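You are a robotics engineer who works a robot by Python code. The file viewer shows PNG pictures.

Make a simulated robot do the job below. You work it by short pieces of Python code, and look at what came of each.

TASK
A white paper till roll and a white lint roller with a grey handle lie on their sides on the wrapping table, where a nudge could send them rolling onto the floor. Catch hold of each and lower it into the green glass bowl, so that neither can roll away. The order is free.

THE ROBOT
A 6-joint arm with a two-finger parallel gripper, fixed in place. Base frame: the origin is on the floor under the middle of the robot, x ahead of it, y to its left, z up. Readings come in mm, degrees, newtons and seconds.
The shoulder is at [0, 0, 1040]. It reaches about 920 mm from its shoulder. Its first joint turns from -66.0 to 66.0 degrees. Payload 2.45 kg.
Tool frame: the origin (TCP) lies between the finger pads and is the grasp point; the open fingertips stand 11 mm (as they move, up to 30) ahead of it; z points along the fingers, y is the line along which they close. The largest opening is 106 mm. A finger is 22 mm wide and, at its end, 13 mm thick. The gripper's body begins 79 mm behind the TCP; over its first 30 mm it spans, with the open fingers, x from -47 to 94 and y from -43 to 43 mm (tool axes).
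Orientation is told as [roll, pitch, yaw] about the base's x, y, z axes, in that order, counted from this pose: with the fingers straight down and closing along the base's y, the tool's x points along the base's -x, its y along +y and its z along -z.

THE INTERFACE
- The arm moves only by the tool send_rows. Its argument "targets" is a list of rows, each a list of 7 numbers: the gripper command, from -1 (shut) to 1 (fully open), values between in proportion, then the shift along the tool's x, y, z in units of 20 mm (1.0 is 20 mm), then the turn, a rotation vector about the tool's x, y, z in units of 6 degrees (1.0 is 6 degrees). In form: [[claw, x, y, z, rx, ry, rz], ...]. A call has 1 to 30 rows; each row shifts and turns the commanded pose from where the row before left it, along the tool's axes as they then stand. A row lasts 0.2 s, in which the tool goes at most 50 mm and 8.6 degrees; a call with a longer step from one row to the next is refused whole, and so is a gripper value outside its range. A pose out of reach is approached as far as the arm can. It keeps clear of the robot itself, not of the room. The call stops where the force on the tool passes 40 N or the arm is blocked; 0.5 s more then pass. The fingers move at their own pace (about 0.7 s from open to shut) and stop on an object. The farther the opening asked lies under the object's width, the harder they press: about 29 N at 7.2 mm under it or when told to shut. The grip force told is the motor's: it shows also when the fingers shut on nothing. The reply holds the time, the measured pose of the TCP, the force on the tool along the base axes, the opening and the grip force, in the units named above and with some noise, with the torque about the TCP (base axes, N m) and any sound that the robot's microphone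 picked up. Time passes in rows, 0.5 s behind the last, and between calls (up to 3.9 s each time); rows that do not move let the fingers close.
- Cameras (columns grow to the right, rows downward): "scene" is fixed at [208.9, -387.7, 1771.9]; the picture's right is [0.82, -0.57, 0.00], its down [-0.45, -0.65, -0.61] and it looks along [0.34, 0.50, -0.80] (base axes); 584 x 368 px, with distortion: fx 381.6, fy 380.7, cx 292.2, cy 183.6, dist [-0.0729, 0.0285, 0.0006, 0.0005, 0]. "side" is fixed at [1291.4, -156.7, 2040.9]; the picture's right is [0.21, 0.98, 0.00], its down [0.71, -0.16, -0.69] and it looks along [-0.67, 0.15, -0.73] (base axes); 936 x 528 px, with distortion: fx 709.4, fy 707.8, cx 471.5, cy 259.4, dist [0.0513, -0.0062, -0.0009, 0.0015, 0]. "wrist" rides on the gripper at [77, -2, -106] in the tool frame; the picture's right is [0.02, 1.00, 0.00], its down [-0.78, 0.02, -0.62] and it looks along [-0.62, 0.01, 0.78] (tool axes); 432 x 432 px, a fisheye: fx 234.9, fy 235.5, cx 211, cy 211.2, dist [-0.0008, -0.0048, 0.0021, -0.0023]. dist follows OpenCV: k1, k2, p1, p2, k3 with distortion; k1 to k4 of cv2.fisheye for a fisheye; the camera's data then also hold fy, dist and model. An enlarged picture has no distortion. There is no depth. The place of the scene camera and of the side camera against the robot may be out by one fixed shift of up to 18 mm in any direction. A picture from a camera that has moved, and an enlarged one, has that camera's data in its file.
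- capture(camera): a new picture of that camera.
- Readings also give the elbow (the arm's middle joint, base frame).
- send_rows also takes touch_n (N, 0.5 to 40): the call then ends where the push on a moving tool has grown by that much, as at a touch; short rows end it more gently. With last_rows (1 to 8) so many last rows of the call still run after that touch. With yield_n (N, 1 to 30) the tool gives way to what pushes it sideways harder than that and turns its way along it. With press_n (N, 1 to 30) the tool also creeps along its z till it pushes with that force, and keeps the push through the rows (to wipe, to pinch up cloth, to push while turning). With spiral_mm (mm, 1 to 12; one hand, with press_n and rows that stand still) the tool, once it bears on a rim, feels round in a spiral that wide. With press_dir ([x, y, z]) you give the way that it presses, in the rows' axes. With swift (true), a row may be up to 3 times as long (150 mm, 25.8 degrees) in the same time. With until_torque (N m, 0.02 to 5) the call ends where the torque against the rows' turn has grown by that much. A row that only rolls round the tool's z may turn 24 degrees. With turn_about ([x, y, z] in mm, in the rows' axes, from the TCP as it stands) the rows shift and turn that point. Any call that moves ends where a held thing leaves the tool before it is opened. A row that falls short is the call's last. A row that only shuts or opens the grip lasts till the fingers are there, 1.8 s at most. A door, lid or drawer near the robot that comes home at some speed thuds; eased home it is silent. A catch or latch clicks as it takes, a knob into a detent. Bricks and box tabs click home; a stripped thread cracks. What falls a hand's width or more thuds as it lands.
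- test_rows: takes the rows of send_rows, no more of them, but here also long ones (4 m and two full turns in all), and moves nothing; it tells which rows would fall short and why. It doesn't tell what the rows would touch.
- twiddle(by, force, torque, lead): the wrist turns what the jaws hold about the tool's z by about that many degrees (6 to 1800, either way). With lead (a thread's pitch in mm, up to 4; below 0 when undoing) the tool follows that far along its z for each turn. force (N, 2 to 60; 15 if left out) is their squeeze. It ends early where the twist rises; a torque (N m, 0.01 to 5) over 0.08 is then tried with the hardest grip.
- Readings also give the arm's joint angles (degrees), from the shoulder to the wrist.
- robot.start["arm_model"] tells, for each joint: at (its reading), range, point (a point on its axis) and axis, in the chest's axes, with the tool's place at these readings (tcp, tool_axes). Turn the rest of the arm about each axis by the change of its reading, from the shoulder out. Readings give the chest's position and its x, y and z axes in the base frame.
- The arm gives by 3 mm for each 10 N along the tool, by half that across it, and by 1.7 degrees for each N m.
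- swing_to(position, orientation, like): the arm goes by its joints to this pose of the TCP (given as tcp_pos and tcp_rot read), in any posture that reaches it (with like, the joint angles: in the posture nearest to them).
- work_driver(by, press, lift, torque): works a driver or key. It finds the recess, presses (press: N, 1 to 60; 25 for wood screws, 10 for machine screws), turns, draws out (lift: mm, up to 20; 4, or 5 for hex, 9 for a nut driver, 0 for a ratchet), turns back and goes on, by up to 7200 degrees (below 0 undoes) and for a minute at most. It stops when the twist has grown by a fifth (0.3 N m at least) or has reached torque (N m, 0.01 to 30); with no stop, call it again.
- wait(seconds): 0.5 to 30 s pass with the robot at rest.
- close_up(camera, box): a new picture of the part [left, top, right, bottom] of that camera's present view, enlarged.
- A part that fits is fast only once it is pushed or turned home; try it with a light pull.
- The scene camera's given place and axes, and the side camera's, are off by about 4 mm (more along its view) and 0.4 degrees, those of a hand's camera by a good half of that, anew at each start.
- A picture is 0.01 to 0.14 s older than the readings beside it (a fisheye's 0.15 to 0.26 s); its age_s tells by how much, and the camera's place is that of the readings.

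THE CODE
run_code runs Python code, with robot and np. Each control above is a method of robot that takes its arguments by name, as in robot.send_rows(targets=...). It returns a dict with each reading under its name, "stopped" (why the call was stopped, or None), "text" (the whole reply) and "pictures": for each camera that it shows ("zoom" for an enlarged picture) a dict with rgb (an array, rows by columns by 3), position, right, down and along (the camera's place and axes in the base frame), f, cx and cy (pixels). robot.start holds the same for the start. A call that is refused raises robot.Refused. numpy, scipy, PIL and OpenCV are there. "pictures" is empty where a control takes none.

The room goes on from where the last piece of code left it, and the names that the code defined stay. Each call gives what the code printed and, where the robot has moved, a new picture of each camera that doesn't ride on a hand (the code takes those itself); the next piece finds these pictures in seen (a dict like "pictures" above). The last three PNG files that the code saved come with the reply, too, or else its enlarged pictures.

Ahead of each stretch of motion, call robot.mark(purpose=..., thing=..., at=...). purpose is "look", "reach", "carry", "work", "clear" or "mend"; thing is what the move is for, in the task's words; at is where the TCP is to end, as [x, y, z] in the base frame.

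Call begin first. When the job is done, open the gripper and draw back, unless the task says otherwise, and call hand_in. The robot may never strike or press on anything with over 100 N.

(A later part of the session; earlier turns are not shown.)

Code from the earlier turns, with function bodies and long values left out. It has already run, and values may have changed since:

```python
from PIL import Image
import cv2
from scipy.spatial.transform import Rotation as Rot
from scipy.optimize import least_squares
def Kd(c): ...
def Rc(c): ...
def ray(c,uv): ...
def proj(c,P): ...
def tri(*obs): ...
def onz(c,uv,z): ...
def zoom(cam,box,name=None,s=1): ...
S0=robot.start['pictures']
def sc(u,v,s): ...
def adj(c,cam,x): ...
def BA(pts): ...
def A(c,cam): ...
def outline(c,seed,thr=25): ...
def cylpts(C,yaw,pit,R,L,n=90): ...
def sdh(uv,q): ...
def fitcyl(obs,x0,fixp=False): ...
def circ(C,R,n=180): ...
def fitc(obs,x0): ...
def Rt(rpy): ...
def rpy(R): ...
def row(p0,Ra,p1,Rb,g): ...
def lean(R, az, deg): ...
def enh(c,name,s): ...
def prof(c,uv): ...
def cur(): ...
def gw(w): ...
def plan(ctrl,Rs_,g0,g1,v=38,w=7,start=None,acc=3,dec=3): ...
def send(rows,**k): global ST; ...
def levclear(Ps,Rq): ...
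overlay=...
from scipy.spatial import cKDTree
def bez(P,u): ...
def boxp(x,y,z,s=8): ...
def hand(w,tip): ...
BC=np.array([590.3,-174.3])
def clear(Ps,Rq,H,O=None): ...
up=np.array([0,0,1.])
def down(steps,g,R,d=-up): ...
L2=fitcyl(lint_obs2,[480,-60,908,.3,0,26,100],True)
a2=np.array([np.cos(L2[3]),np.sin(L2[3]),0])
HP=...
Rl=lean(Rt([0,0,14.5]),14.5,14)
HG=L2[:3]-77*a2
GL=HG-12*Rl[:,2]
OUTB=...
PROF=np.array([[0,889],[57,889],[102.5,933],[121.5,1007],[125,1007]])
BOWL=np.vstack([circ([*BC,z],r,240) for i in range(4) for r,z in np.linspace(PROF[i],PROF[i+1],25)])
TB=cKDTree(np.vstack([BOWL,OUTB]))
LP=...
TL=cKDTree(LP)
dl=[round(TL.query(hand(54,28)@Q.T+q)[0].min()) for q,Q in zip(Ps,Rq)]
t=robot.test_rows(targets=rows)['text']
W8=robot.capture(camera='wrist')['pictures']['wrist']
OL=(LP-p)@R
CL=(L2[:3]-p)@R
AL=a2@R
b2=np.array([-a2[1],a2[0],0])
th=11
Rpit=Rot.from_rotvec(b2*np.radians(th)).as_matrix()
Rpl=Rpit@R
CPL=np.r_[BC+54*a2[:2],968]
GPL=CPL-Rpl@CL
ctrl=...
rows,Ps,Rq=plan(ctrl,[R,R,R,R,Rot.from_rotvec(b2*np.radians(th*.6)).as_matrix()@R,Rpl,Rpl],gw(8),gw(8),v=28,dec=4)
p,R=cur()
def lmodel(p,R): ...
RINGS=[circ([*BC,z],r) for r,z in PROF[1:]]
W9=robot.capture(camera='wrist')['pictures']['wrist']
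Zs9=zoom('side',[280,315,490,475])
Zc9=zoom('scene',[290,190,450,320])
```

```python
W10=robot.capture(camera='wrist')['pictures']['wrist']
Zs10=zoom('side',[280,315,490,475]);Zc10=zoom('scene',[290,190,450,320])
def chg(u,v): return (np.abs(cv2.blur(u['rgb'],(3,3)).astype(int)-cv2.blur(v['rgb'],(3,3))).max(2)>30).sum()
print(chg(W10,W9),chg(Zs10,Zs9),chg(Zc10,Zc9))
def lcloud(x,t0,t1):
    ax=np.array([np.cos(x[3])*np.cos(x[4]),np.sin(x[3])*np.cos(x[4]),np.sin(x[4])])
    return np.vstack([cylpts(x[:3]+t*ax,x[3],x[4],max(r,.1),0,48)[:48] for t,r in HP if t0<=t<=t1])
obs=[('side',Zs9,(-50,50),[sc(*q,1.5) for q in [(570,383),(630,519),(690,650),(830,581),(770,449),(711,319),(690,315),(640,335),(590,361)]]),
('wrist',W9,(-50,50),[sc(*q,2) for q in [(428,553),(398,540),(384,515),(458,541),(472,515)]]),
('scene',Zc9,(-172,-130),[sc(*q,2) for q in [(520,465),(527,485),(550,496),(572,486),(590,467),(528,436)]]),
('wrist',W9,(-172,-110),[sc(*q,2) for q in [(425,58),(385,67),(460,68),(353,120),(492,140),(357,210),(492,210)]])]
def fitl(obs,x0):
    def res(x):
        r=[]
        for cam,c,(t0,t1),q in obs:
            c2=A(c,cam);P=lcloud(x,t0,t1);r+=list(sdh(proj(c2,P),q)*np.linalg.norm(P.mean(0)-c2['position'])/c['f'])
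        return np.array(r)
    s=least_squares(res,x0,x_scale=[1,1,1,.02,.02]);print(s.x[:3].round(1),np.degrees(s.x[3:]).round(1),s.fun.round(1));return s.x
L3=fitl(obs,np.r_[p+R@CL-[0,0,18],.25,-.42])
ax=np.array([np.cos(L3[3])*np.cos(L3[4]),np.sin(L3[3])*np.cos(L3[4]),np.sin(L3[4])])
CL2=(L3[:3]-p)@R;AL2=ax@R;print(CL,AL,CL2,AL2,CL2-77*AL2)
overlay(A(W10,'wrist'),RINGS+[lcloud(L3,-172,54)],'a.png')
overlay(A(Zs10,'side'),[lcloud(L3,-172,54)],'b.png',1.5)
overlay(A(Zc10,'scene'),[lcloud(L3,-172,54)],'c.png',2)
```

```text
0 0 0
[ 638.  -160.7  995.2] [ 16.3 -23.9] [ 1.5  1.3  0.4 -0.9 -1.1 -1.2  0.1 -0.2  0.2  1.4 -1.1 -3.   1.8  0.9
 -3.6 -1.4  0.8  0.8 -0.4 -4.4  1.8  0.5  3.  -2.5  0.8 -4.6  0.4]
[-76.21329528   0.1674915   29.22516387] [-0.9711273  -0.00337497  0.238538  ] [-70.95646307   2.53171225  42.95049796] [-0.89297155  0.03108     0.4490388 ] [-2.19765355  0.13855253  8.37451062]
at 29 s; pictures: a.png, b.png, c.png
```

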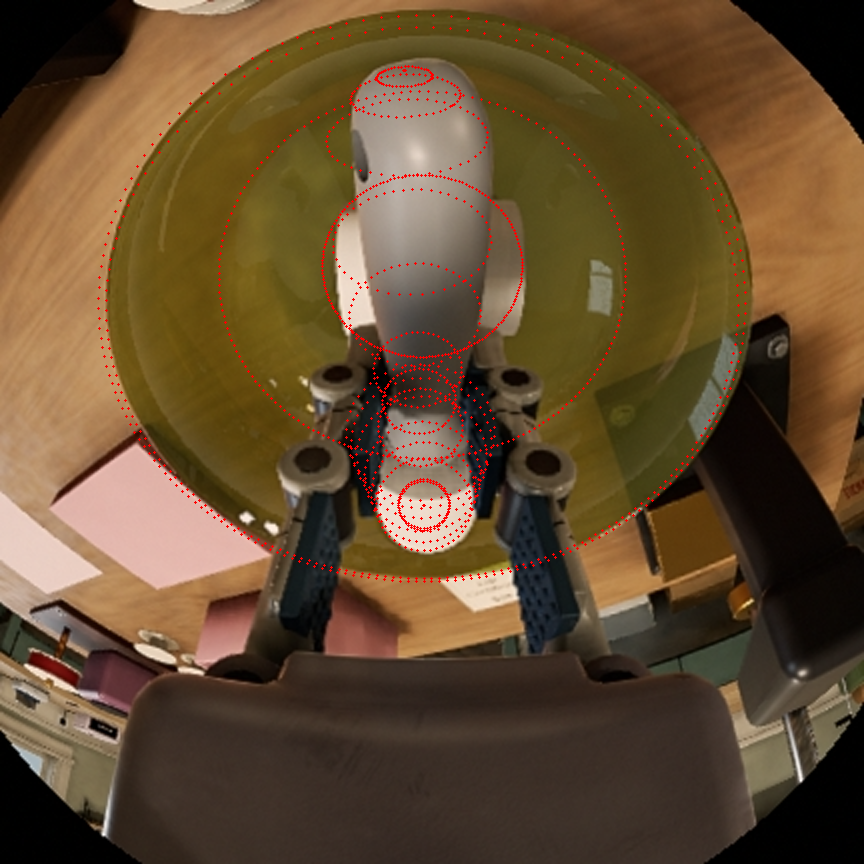

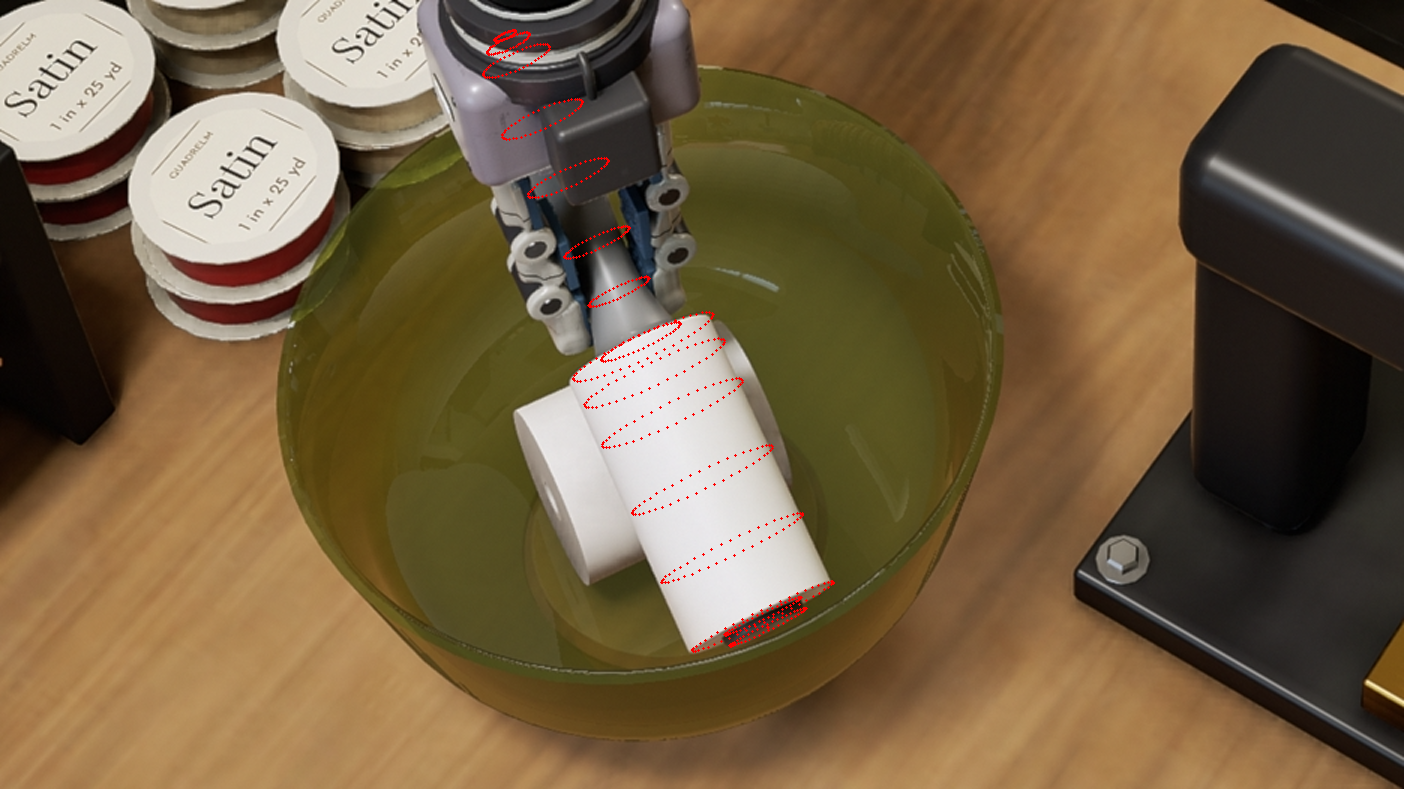

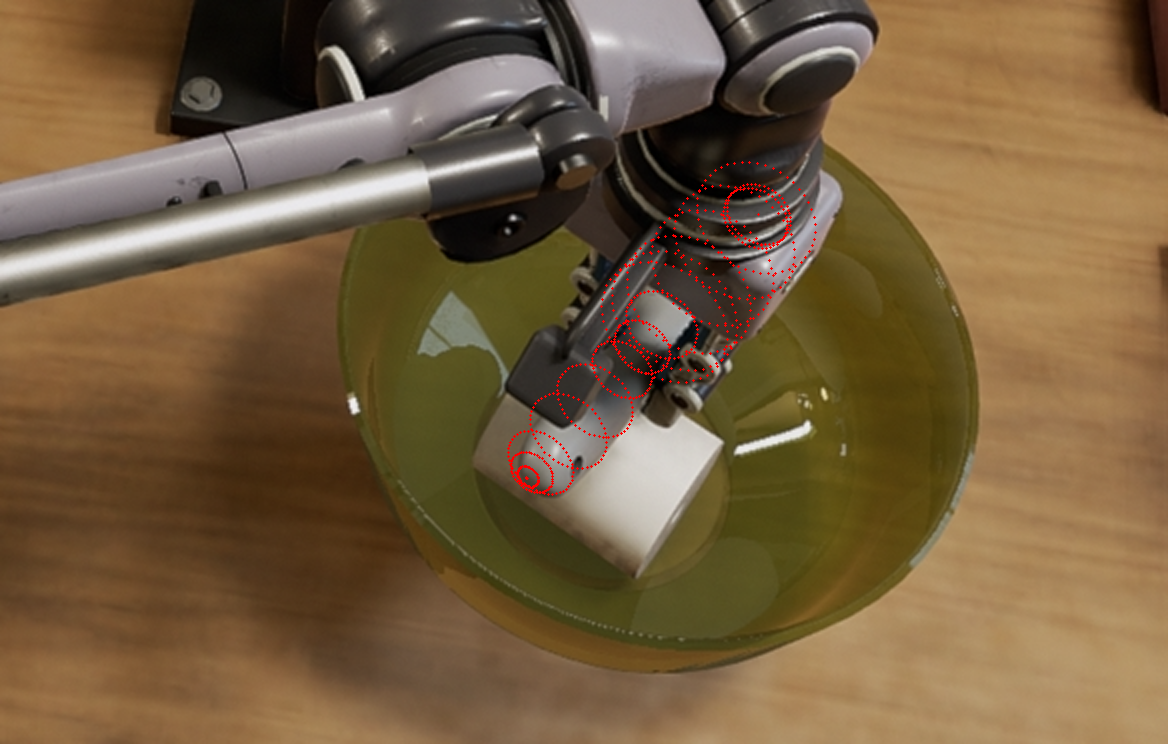

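```python
p,R=cur()
Rpl=Rot.from_rotvec(-b2*np.radians(12)).as_matrix()@R
CPL=np.r_[BC+53*a2[:2]+2*b2[:2],968];GPL=CPL-Rpl@CL2;print(GPL,rpy(Rpl))
OL2=(lcloud(L3,-172,54)-p)@R
rows,Ps,Rq=plan([GPL+25*up,GPL+9*up],[Rot.from_rotvec(-b2*np.radians(8)).as_matrix()@R,Rpl],gw(8),gw(8),v=9,w=3.5,acc=2,dec=2)
clear(Ps,Rq,hand(24,30),OL2)
robot.mark(purpose='carry',thing='white lint roller with a grey handle',at=GPL.round(1).tolist())
send(rows+down([2,2]+[1.3]*8,gw(8),Rpl),touch_n=2.5)
ST=robot.wait(seconds=0.5);print(ST['text'])
W11=robot.capture(camera='wrist')['pictures']['wrist']
overlay(A(W11,'wrist'),RINGS[2:],'a.png')
Zs11=zoom('side',[280,315,490,475]);overlay(A(Zs11,'side'),RINGS[3:],'b.png',1.5)
Zc11=zoom('scene',[290,190,450,320]);overlay(A(Zc11,'scene'),RINGS[3:],'c.png',2)
```

```text
[ 564.67377023 -181.35945659  991.39927388] [  0.01780032 -14.79998716  14.3972618 ]
[ 568. -181. 1032.] hand: press 123 bowl 75 arm (332, 323, 622) thing: press 108 bowl 11
[ 567. -181. 1026.] hand: press 125 bowl 73 arm (337, 329, 610) thing: press 107 bowl 9
[ 566. -181. 1017.] hand: press 127 bowl 70 arm (343, 336, 596) thing: press 106 bowl 8
[ 565. -181. 1009.] hand: press 129 bowl 60 arm (349, 343, 584) thing: press 105 bowl 6
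[ 565. -181. 1003.] hand: press 130 bowl 51 arm (353, 347, 576) thing: press 104 bowl 5
[ 565. -181. 1000.] hand: press 131 bowl 47 arm (355, 349, 573) thing: press 103 bowl 4
time: 32.9
tcp_pos: [563.1, -180.4, 989.1]
tcp_rot: [0.2, -14.9, 14.3]
contact_force: [0.4, 1.3, -0.2]
torque: [0.02, 0.06, 0.01]
gripper_width: 21.5
finger_force: 25.7
joint angles: [21.1, 33.3, 0.0, 108.7, 8.8, 78.1, -36.3]
elbow: [156.0, -62.8, 1299.0]
joints allow a turn about the tool's z of: [200.0, -130.0]
chest position: [0.4, 1.1, 1040.5]
chest axes: [[1.0, 0.0, 0.0], [0.0, 1.0, 0.0], [0.0, 0.0, 1.0]]
stopped in row 15: the force on the tool changed by as much as was asked; the commanded pose now lies on the row's line, as far along as the tool got
time: 33.5
tcp_pos: [562.9, -180.5, 989.2]
tcp_rot: [0.2, -14.9, 14.3]
contact_force: [-0.4, 0.5, 0.5]
mean force: [0.46, 0.1, -0.29]
torque: [-0.03, 0.03, -0.02]
gripper_width: 21.5
finger_force: 25.2
joint angles: [21.1, 33.3, 0.0, 108.7, 8.9, 78.1, -36.3]
elbow: [156.0, -62.8, 1299.0]
chest position: [0.4, 1.1, 1040.5]
chest axes: [[1.0, 0.0, 0.0], [0.0, 1.0, 0.0], [0.0, 0.0, 1.0]]
at 33 s; pictures: scene, side, a.png, b.png, c.png
```

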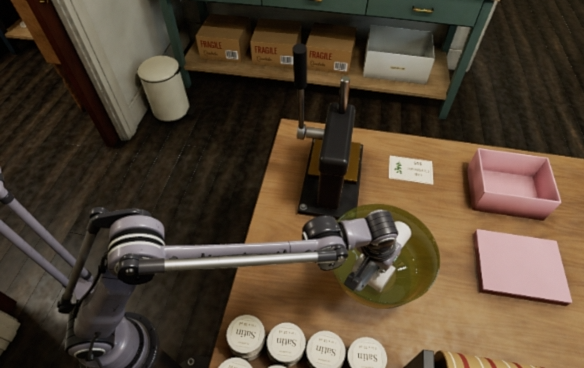

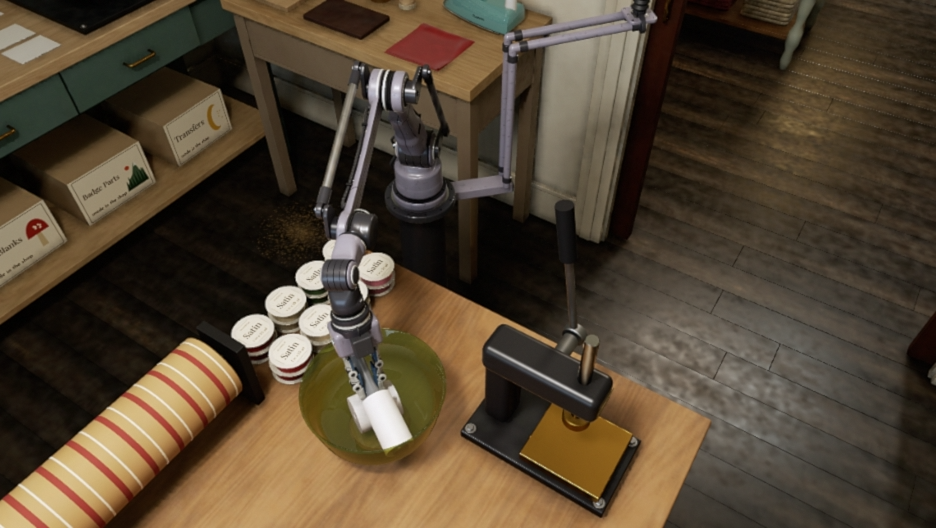

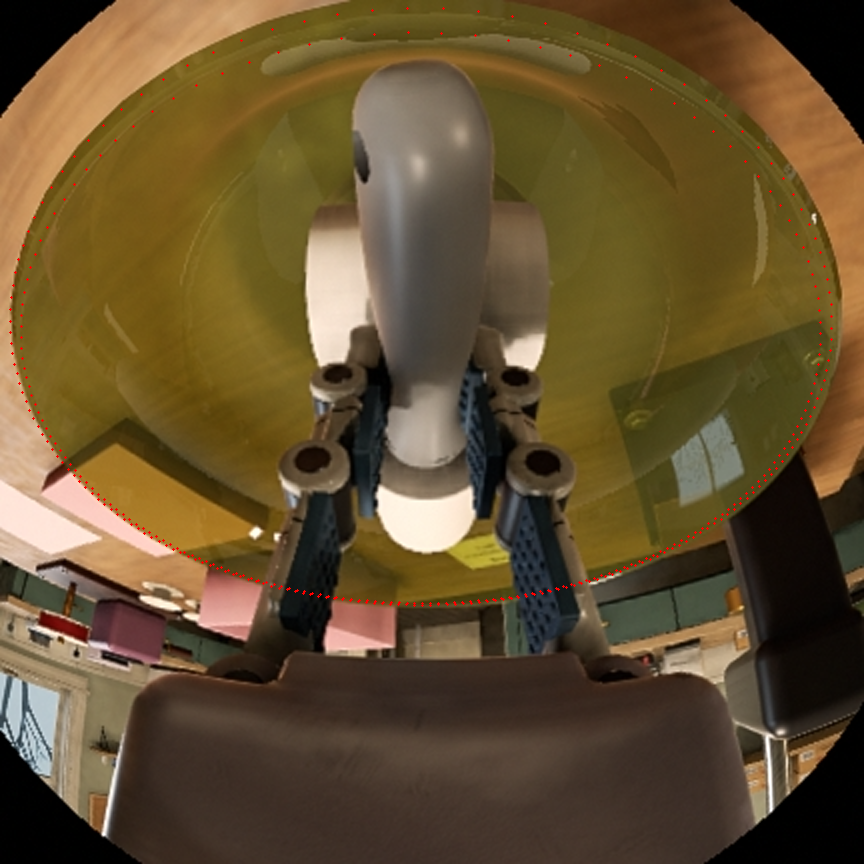

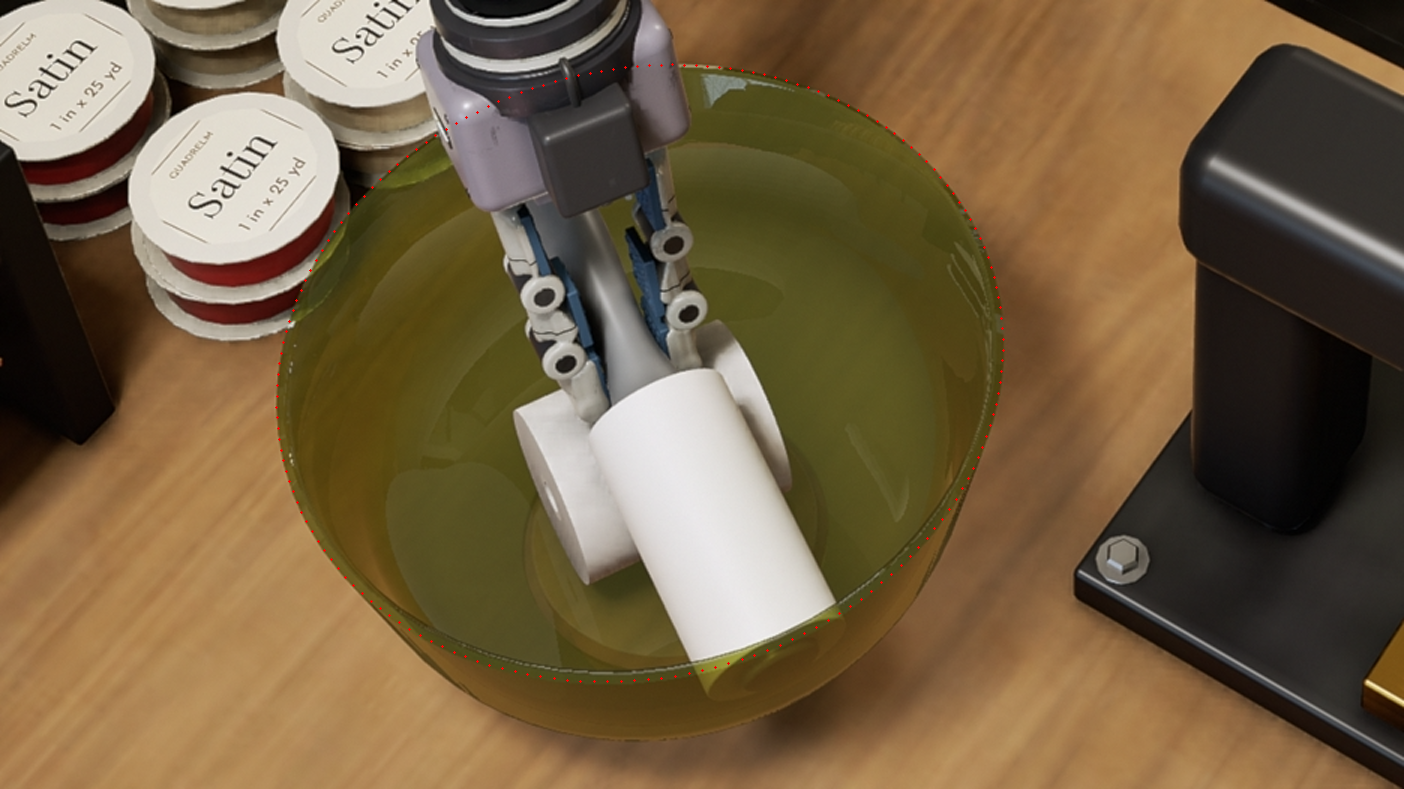

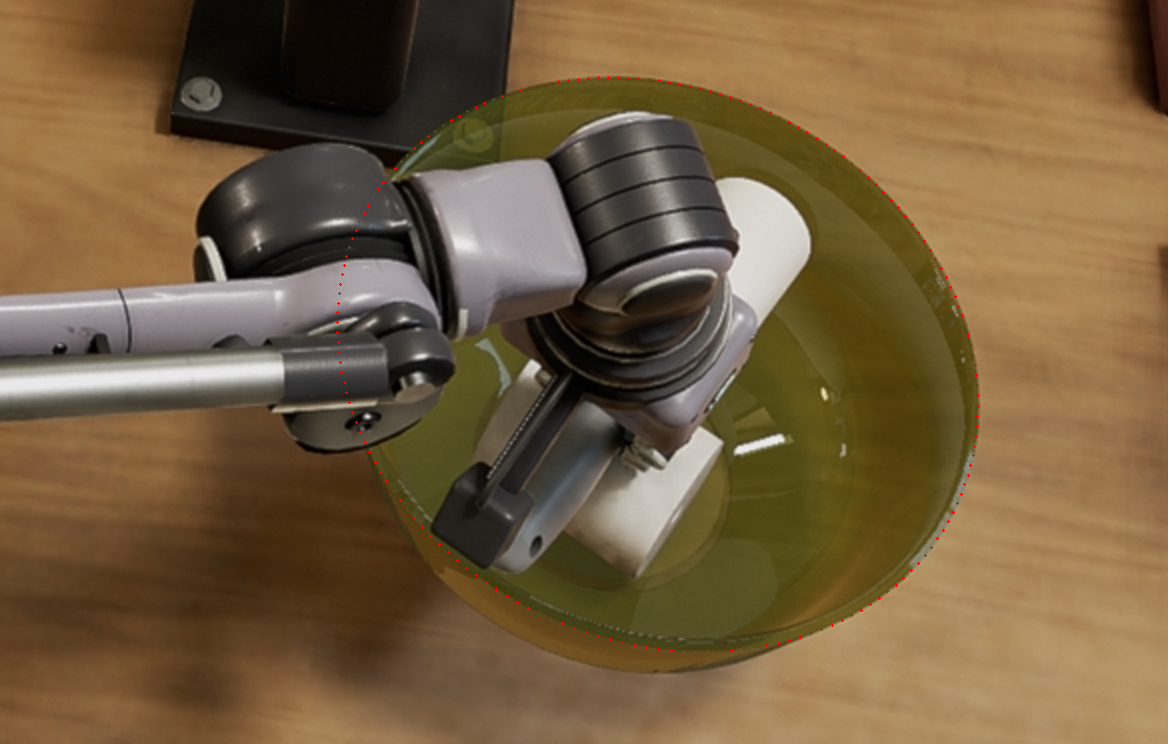

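```python
p,R=cur()
END=np.array([470,-190,1150.])
robot.mark(purpose='clear',thing='white lint roller with a grey handle',at=END.tolist())
send([[gw(w),0,0,0,0,0,0] for w in (19,23,27,33,42,50)])
W12=robot.capture(camera='wrist')['pictures']['wrist']
overlay(A(W12,'wrist'),[],'a.png')
Zs12=zoom('side',[280,315,490,475],'b.png')
Zc12=zoom('scene',[290,190,450,320],'c.png',2)
```

```text
time: 35.6
tcp_pos: [562.6, -180.6, 989.5]
tcp_rot: [-0.2, -15.2, 14.4]
contact_force: [-0.6, -0.5, 0.2]
mean force: [-0.28, 0.04, 0.21]
torque: [-0.02, -0.02, -0.04]
gripper_width: 49.7
finger_force: 0.0
joint angles: [21.1, 33.0, 0.0, 108.9, 8.7, 77.7, -36.4]
elbow: [156.8, -62.5, 1304.3]
joints allow a turn about the tool's z of: [200.0, -130.0]
chest position: [0.4, 1.1, 1040.5]
chest axes: [[1.0, 0.0, 0.0], [0.0, 1.0, 0.0], [0.0, 0.0, 1.0]]
at 36 s; pictures: scene, side, a.png, b.png, c.png
```

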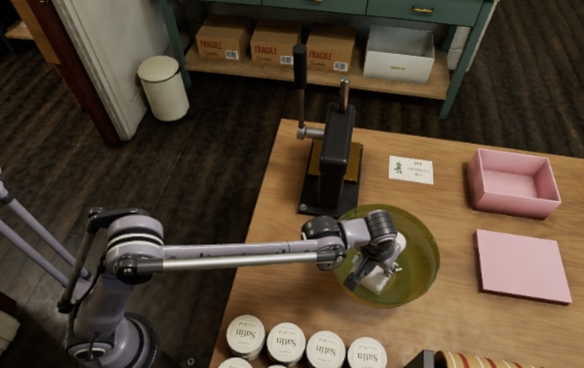

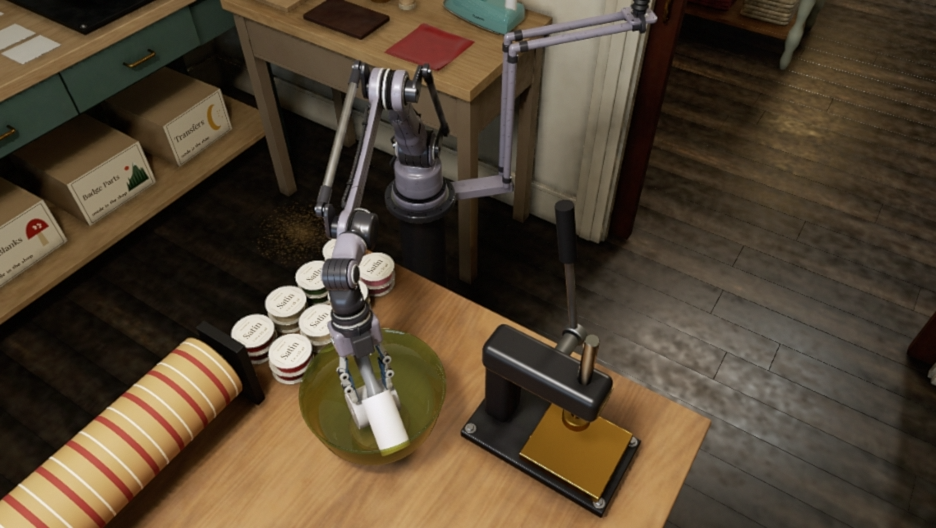

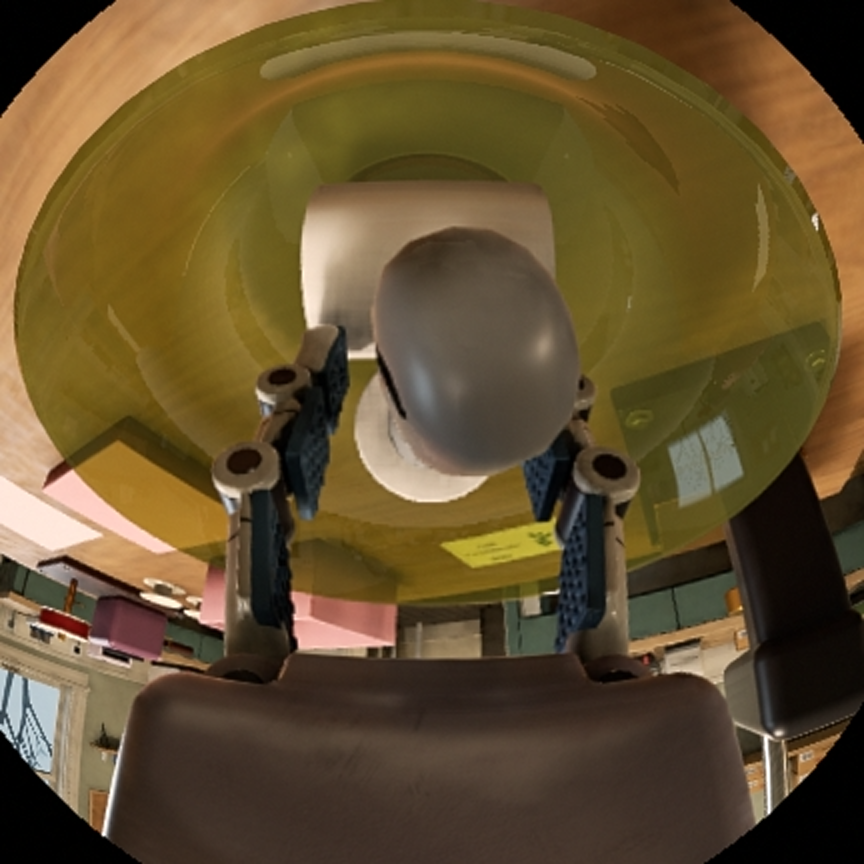

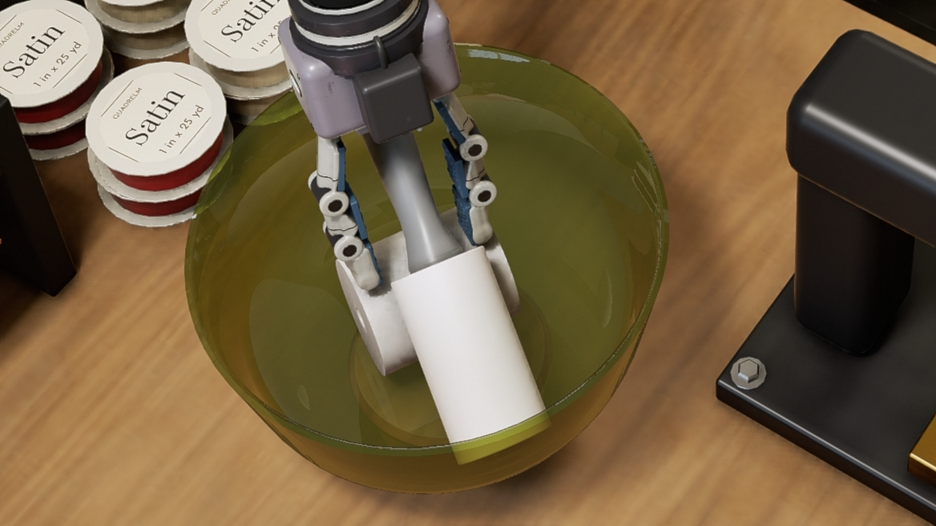

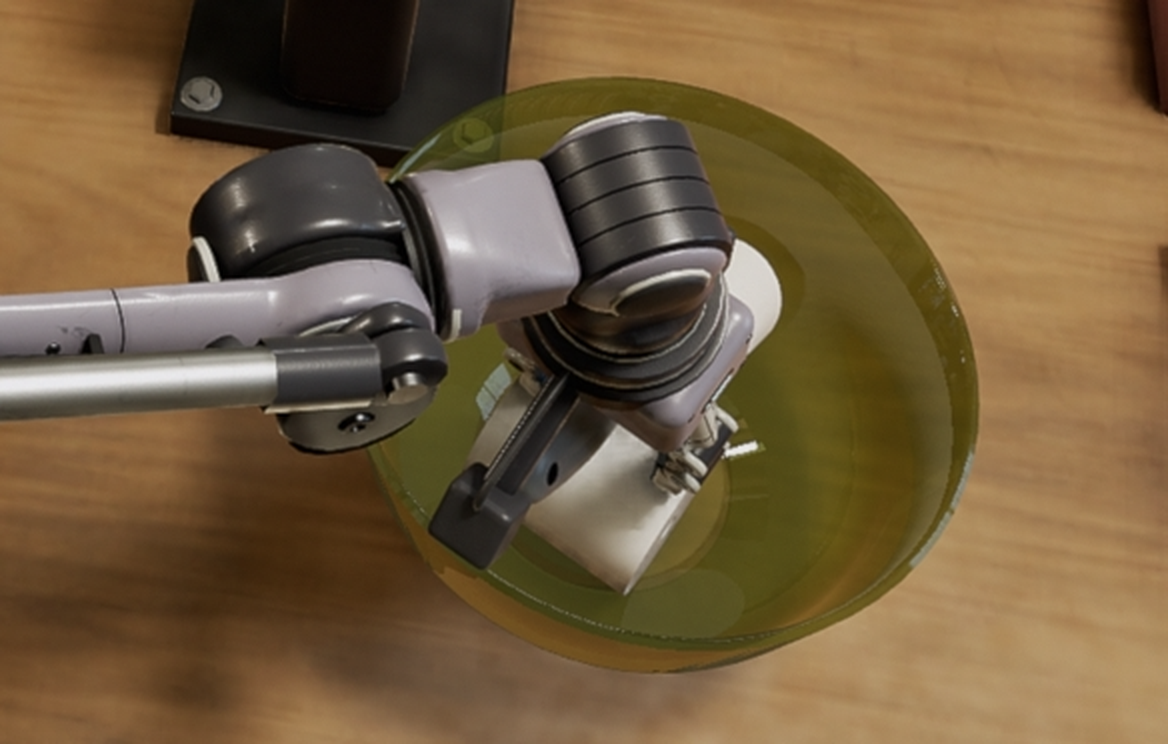

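```python
W13=robot.capture(camera='wrist')['pictures']['wrist']
Zs13=zoom('side',[280,315,490,475]);Zc13=zoom('scene',[290,190,450,320])
print(chg(W13,W12),chg(Zs13,Zs12),chg(Zc13,Zc12))
obs=[('side',Zs12,(-50,50),[(391,282),(425,375),(458,463),(505,448),(550,423),(517,335),(483,246),(437,263)]),
('wrist',W12,(-50,50),[sc(*q,2) for q in [(355,430),(370,472),(420,501),(470,492),(370,385)]]),
('scene',Zc12,(-50,50),[sc(*q,2) for q in [(740,239),(768,263),(782,298),(775,324),(755,345)]]),
('wrist',W12,(-172,-110),[sc(*q,2) for q in [(460,226),(373,320),(579,370),(480,475),(545,270),(395,255)]])]
L4=fitl(obs,np.r_[625,-165,950,.25,-.6])
ax=np.array([np.cos(L4[3])*np.cos(L4[4]),np.sin(L4[3])*np.cos(L4[4]),np.sin(L4[4])]);tip=L4[:3]-172*ax
p,R=cur();print('tip',tip,np.linalg.norm(tip[:2]-BC),'in tool',(tip-p)@R)
overlay(A(W13,'wrist'),[lcloud(L4,-172,54)],'a.png')
overlay(A(Zs13,'side'),[lcloud(L4,-172,54)],'b.png',1)
```

```text
0 0 0
[ 632.3 -161.8  952.9] [ 13.  -31.4] [ 0.7  0.4 -0.3  0.3 -0.4 -0.7 -0.4 -0.3 -0.4  0.   0.3  1.2 -1.5 -0.5
 -0.9  0.1  0.1  0.2  1.4 -0.9 -0.5  0.5 -0.5  1. ]
tip [ 489.15653927 -194.72884163 1042.40567406] 103.18593518271044 in tool [ 58.1669925    4.33312497 -70.64277351]
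at 36 s; pictures: a.png, b.png
```

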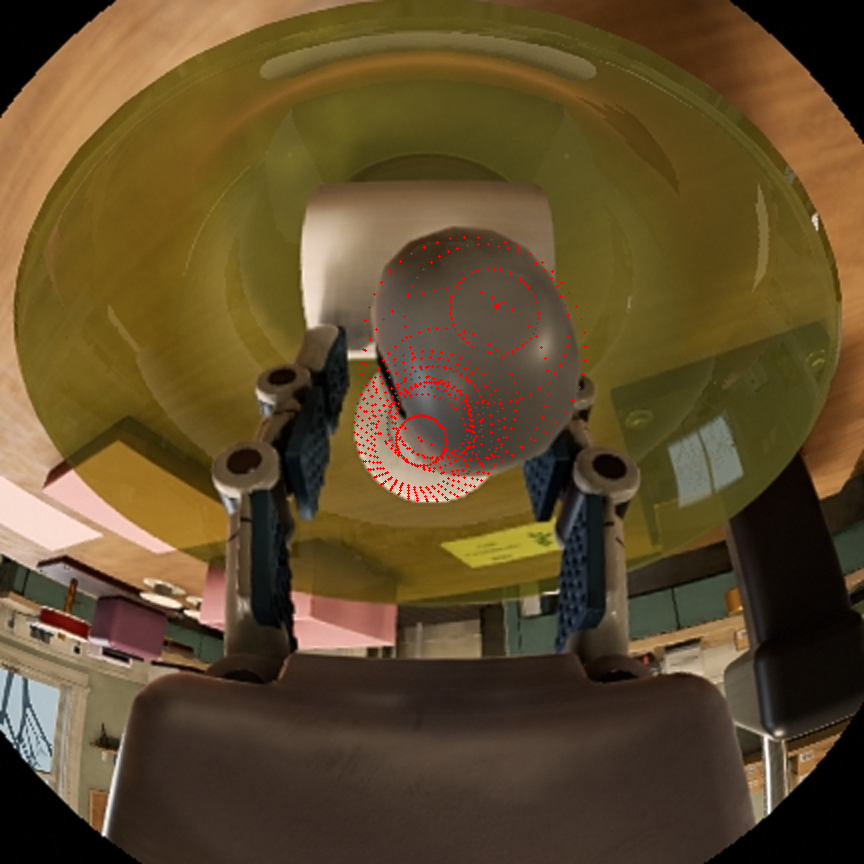

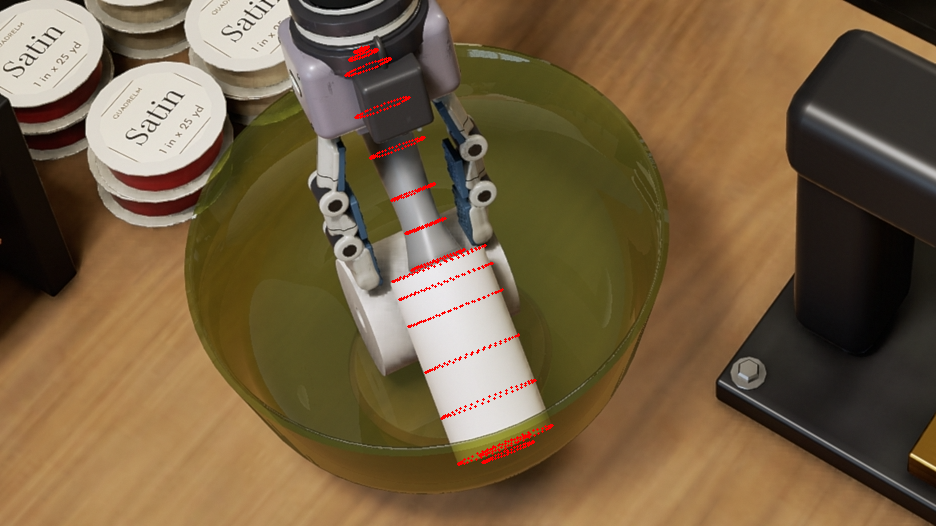

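```python
p,R=cur()
rows,Ps,Rq=plan([p-70*R[:,2],p-150*R[:,2],END],[R,R,R],gw(56),1,v=32)
TL=cKDTree(lcloud(L4,-172,54));clear(Ps,Rq,hand(106,15))
send(rows)
ST=robot.wait(seconds=1.5)
W14=robot.capture(camera='wrist')['pictures']['wrist'];overlay(A(W14,'wrist'),[],'a.png')
Zs14=zoom('side',[280,315,490,475],'b.png');Zc14=zoom('scene',[290,190,450,320],'c.png',2)
```

```text
[ 561. -181.  996.] hand: press 121 bowl 32 arm (356, 351, 567)
[ 556. -182. 1013.] hand: press 124 bowl 34 arm (355, 351, 568)
[ 549. -184. 1040.] hand: press 130 bowl 41 arm (355, 352, 572)
[ 539. -186. 1069.] hand: press 137 bowl 54 arm (355, 353, 576)
[ 526. -187. 1097.] hand: press 146 bowl 75 arm (357, 355, 579)
[ 510. -189. 1122.] hand: press 158 bowl 98 arm (359, 361, 579)
[ 490. -190. 1140.] hand: press 173 bowl 116 arm (364, 369, 574)
[ 476. -190. 1148.] hand: press 183 bowl 124 arm (368, 376, 568)
[ 470. -190. 1150.] hand: press 187 bowl 126 arm (370, 378, 565)
time: 37.8
tcp_pos: [472.2, -191.1, 1152.3]
tcp_rot: [-0.2, -15.1, 14.4]
contact_force: [-0.3, 0.5, 0.0]
torque: [0.02, 0.01, -0.02]
gripper_width: 105.7
finger_force: 0.0
joint angles: [26.3, 14.1, 0.0, 84.6, 9.8, 78.6, -41.7]
elbow: [67.3, -35.3, 1345.1]
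joints allow a turn about the tool's z of: [210.0, -130.0]
chest position: [0.4, 1.1, 1040.5]
chest axes: [[1.0, 0.0, 0.0], [0.0, 1.0, 0.0], [0.0, 0.0, 1.0]]
at 39 s; pictures: scene, side, a.png, b.png, c.png
```

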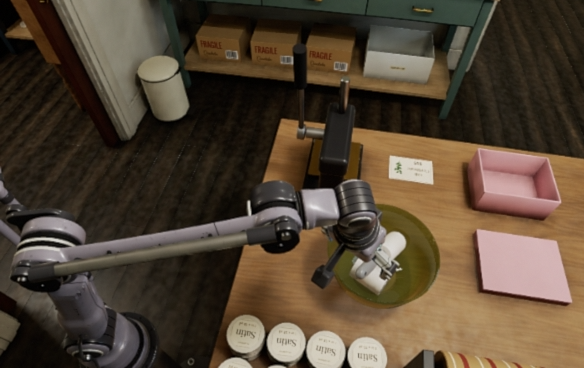

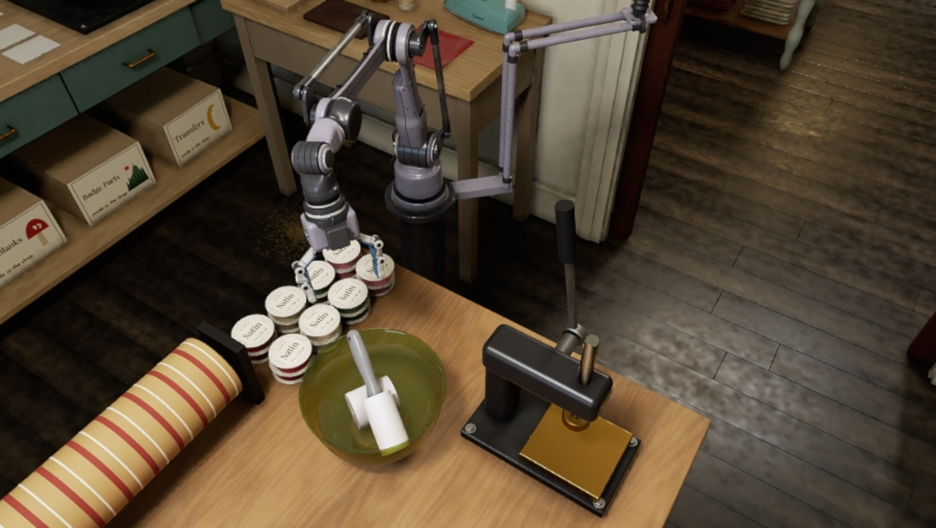

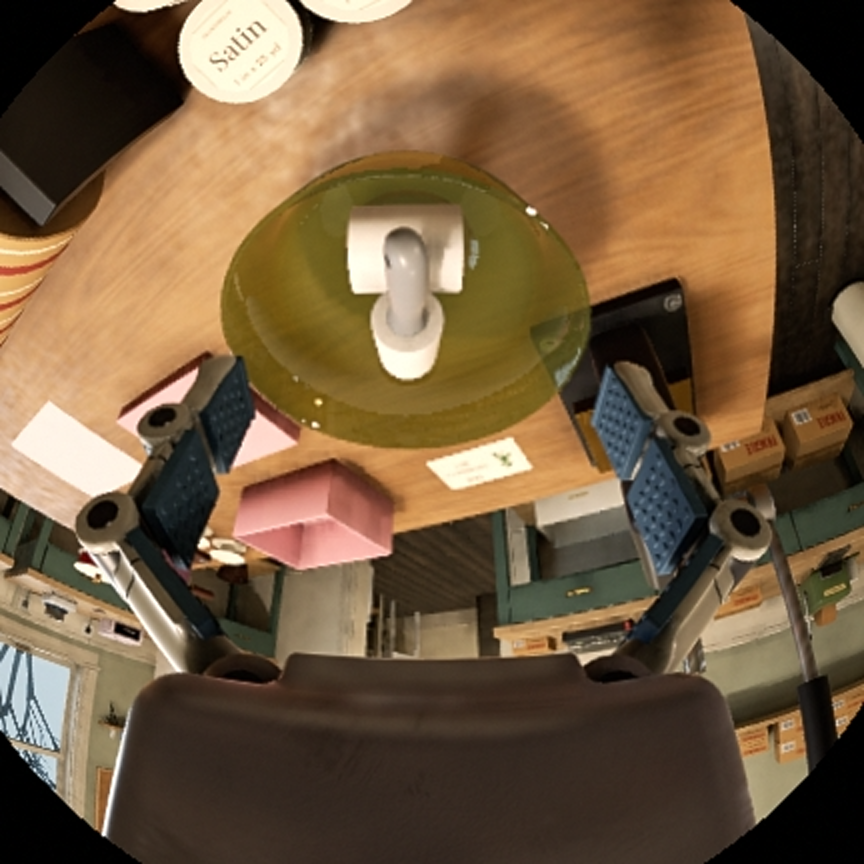

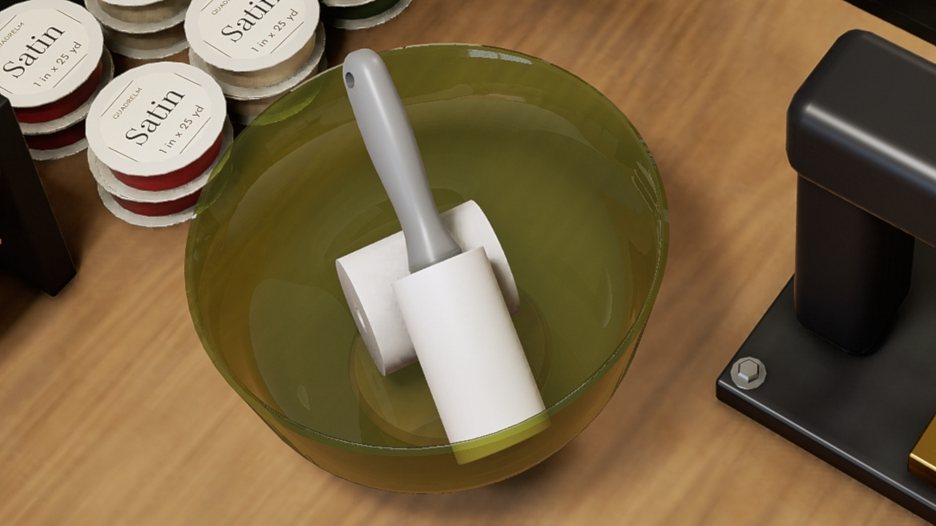

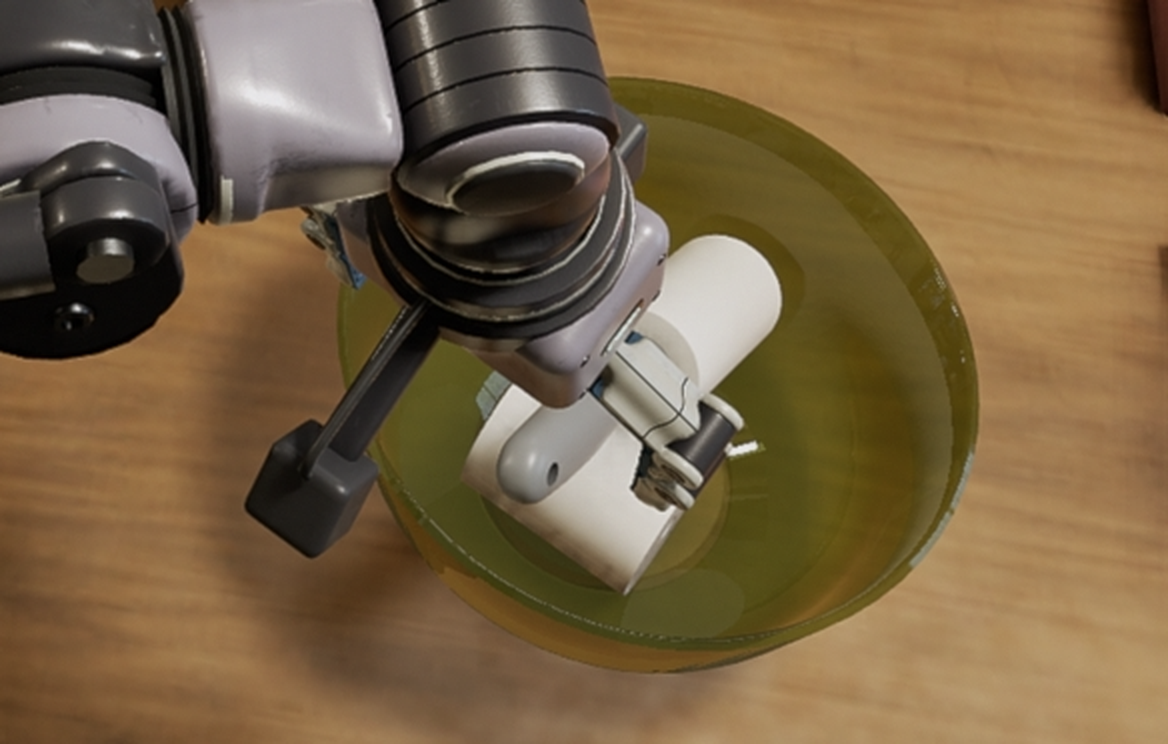

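```python
ST=robot.wait(seconds=2);print(ST['text'])
Zs15=zoom('side',[280,315,490,475]);print('changed px',chg(Zs15,Zs14))
now=robot.capture(camera='side')['pictures']['side']
Image.fromarray(np.clip(np.abs(now['rgb'].astype(int)-S0['side']['rgb'])*3,0,255).astype(np.uint8)).save('a.png')
```

```text
time: 41.3
tcp_pos: [472.1, -191.2, 1152.0]
tcp_rot: [-0.1, -14.8, 14.4]
contact_force: [0.8, 0.4, 0.2]
mean force: [-0.14, 0.14, -0.12]
torque: [-0.01, 0.0, 0.02]
gripper_width: 105.7
finger_force: 0.0
joint angles: [26.3, 14.2, 0.0, 84.6, 9.7, 78.7, -41.6]
elbow: [67.3, -35.3, 1345.1]
chest position: [0.4, 1.1, 1040.5]
chest axes: [[1.0, 0.0, 0.0], [0.0, 1.0, 0.0], [0.0, 0.0, 1.0]]
changed px 0
at 41 s; pictures: scene, side, a.png
```

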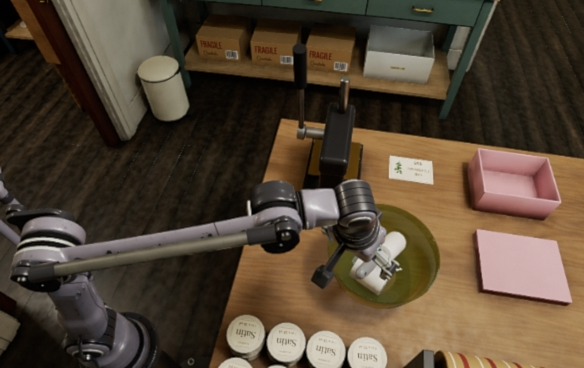

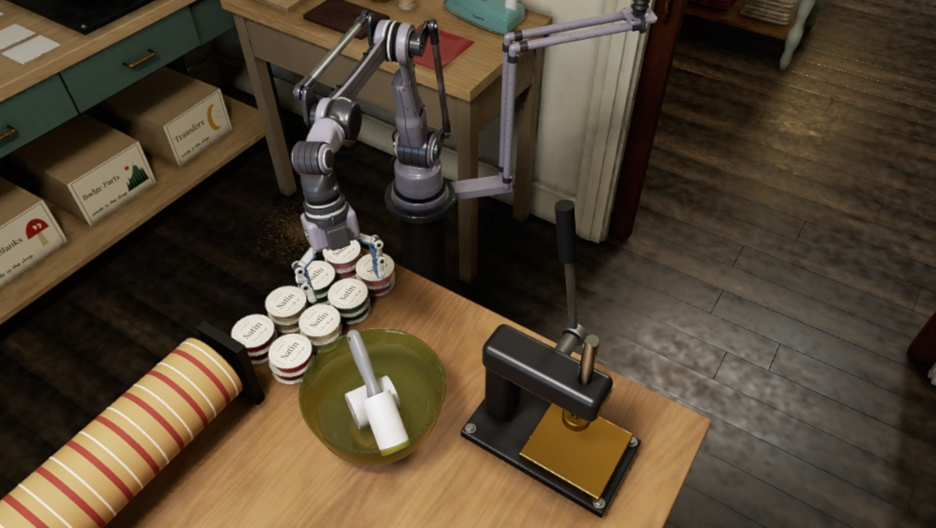

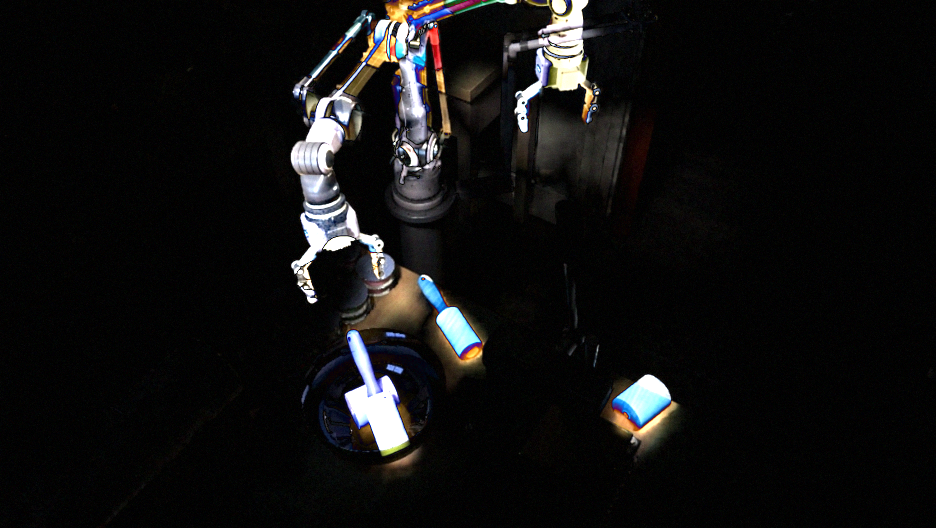

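Request:
hand_in()

```text
Handed in.
```

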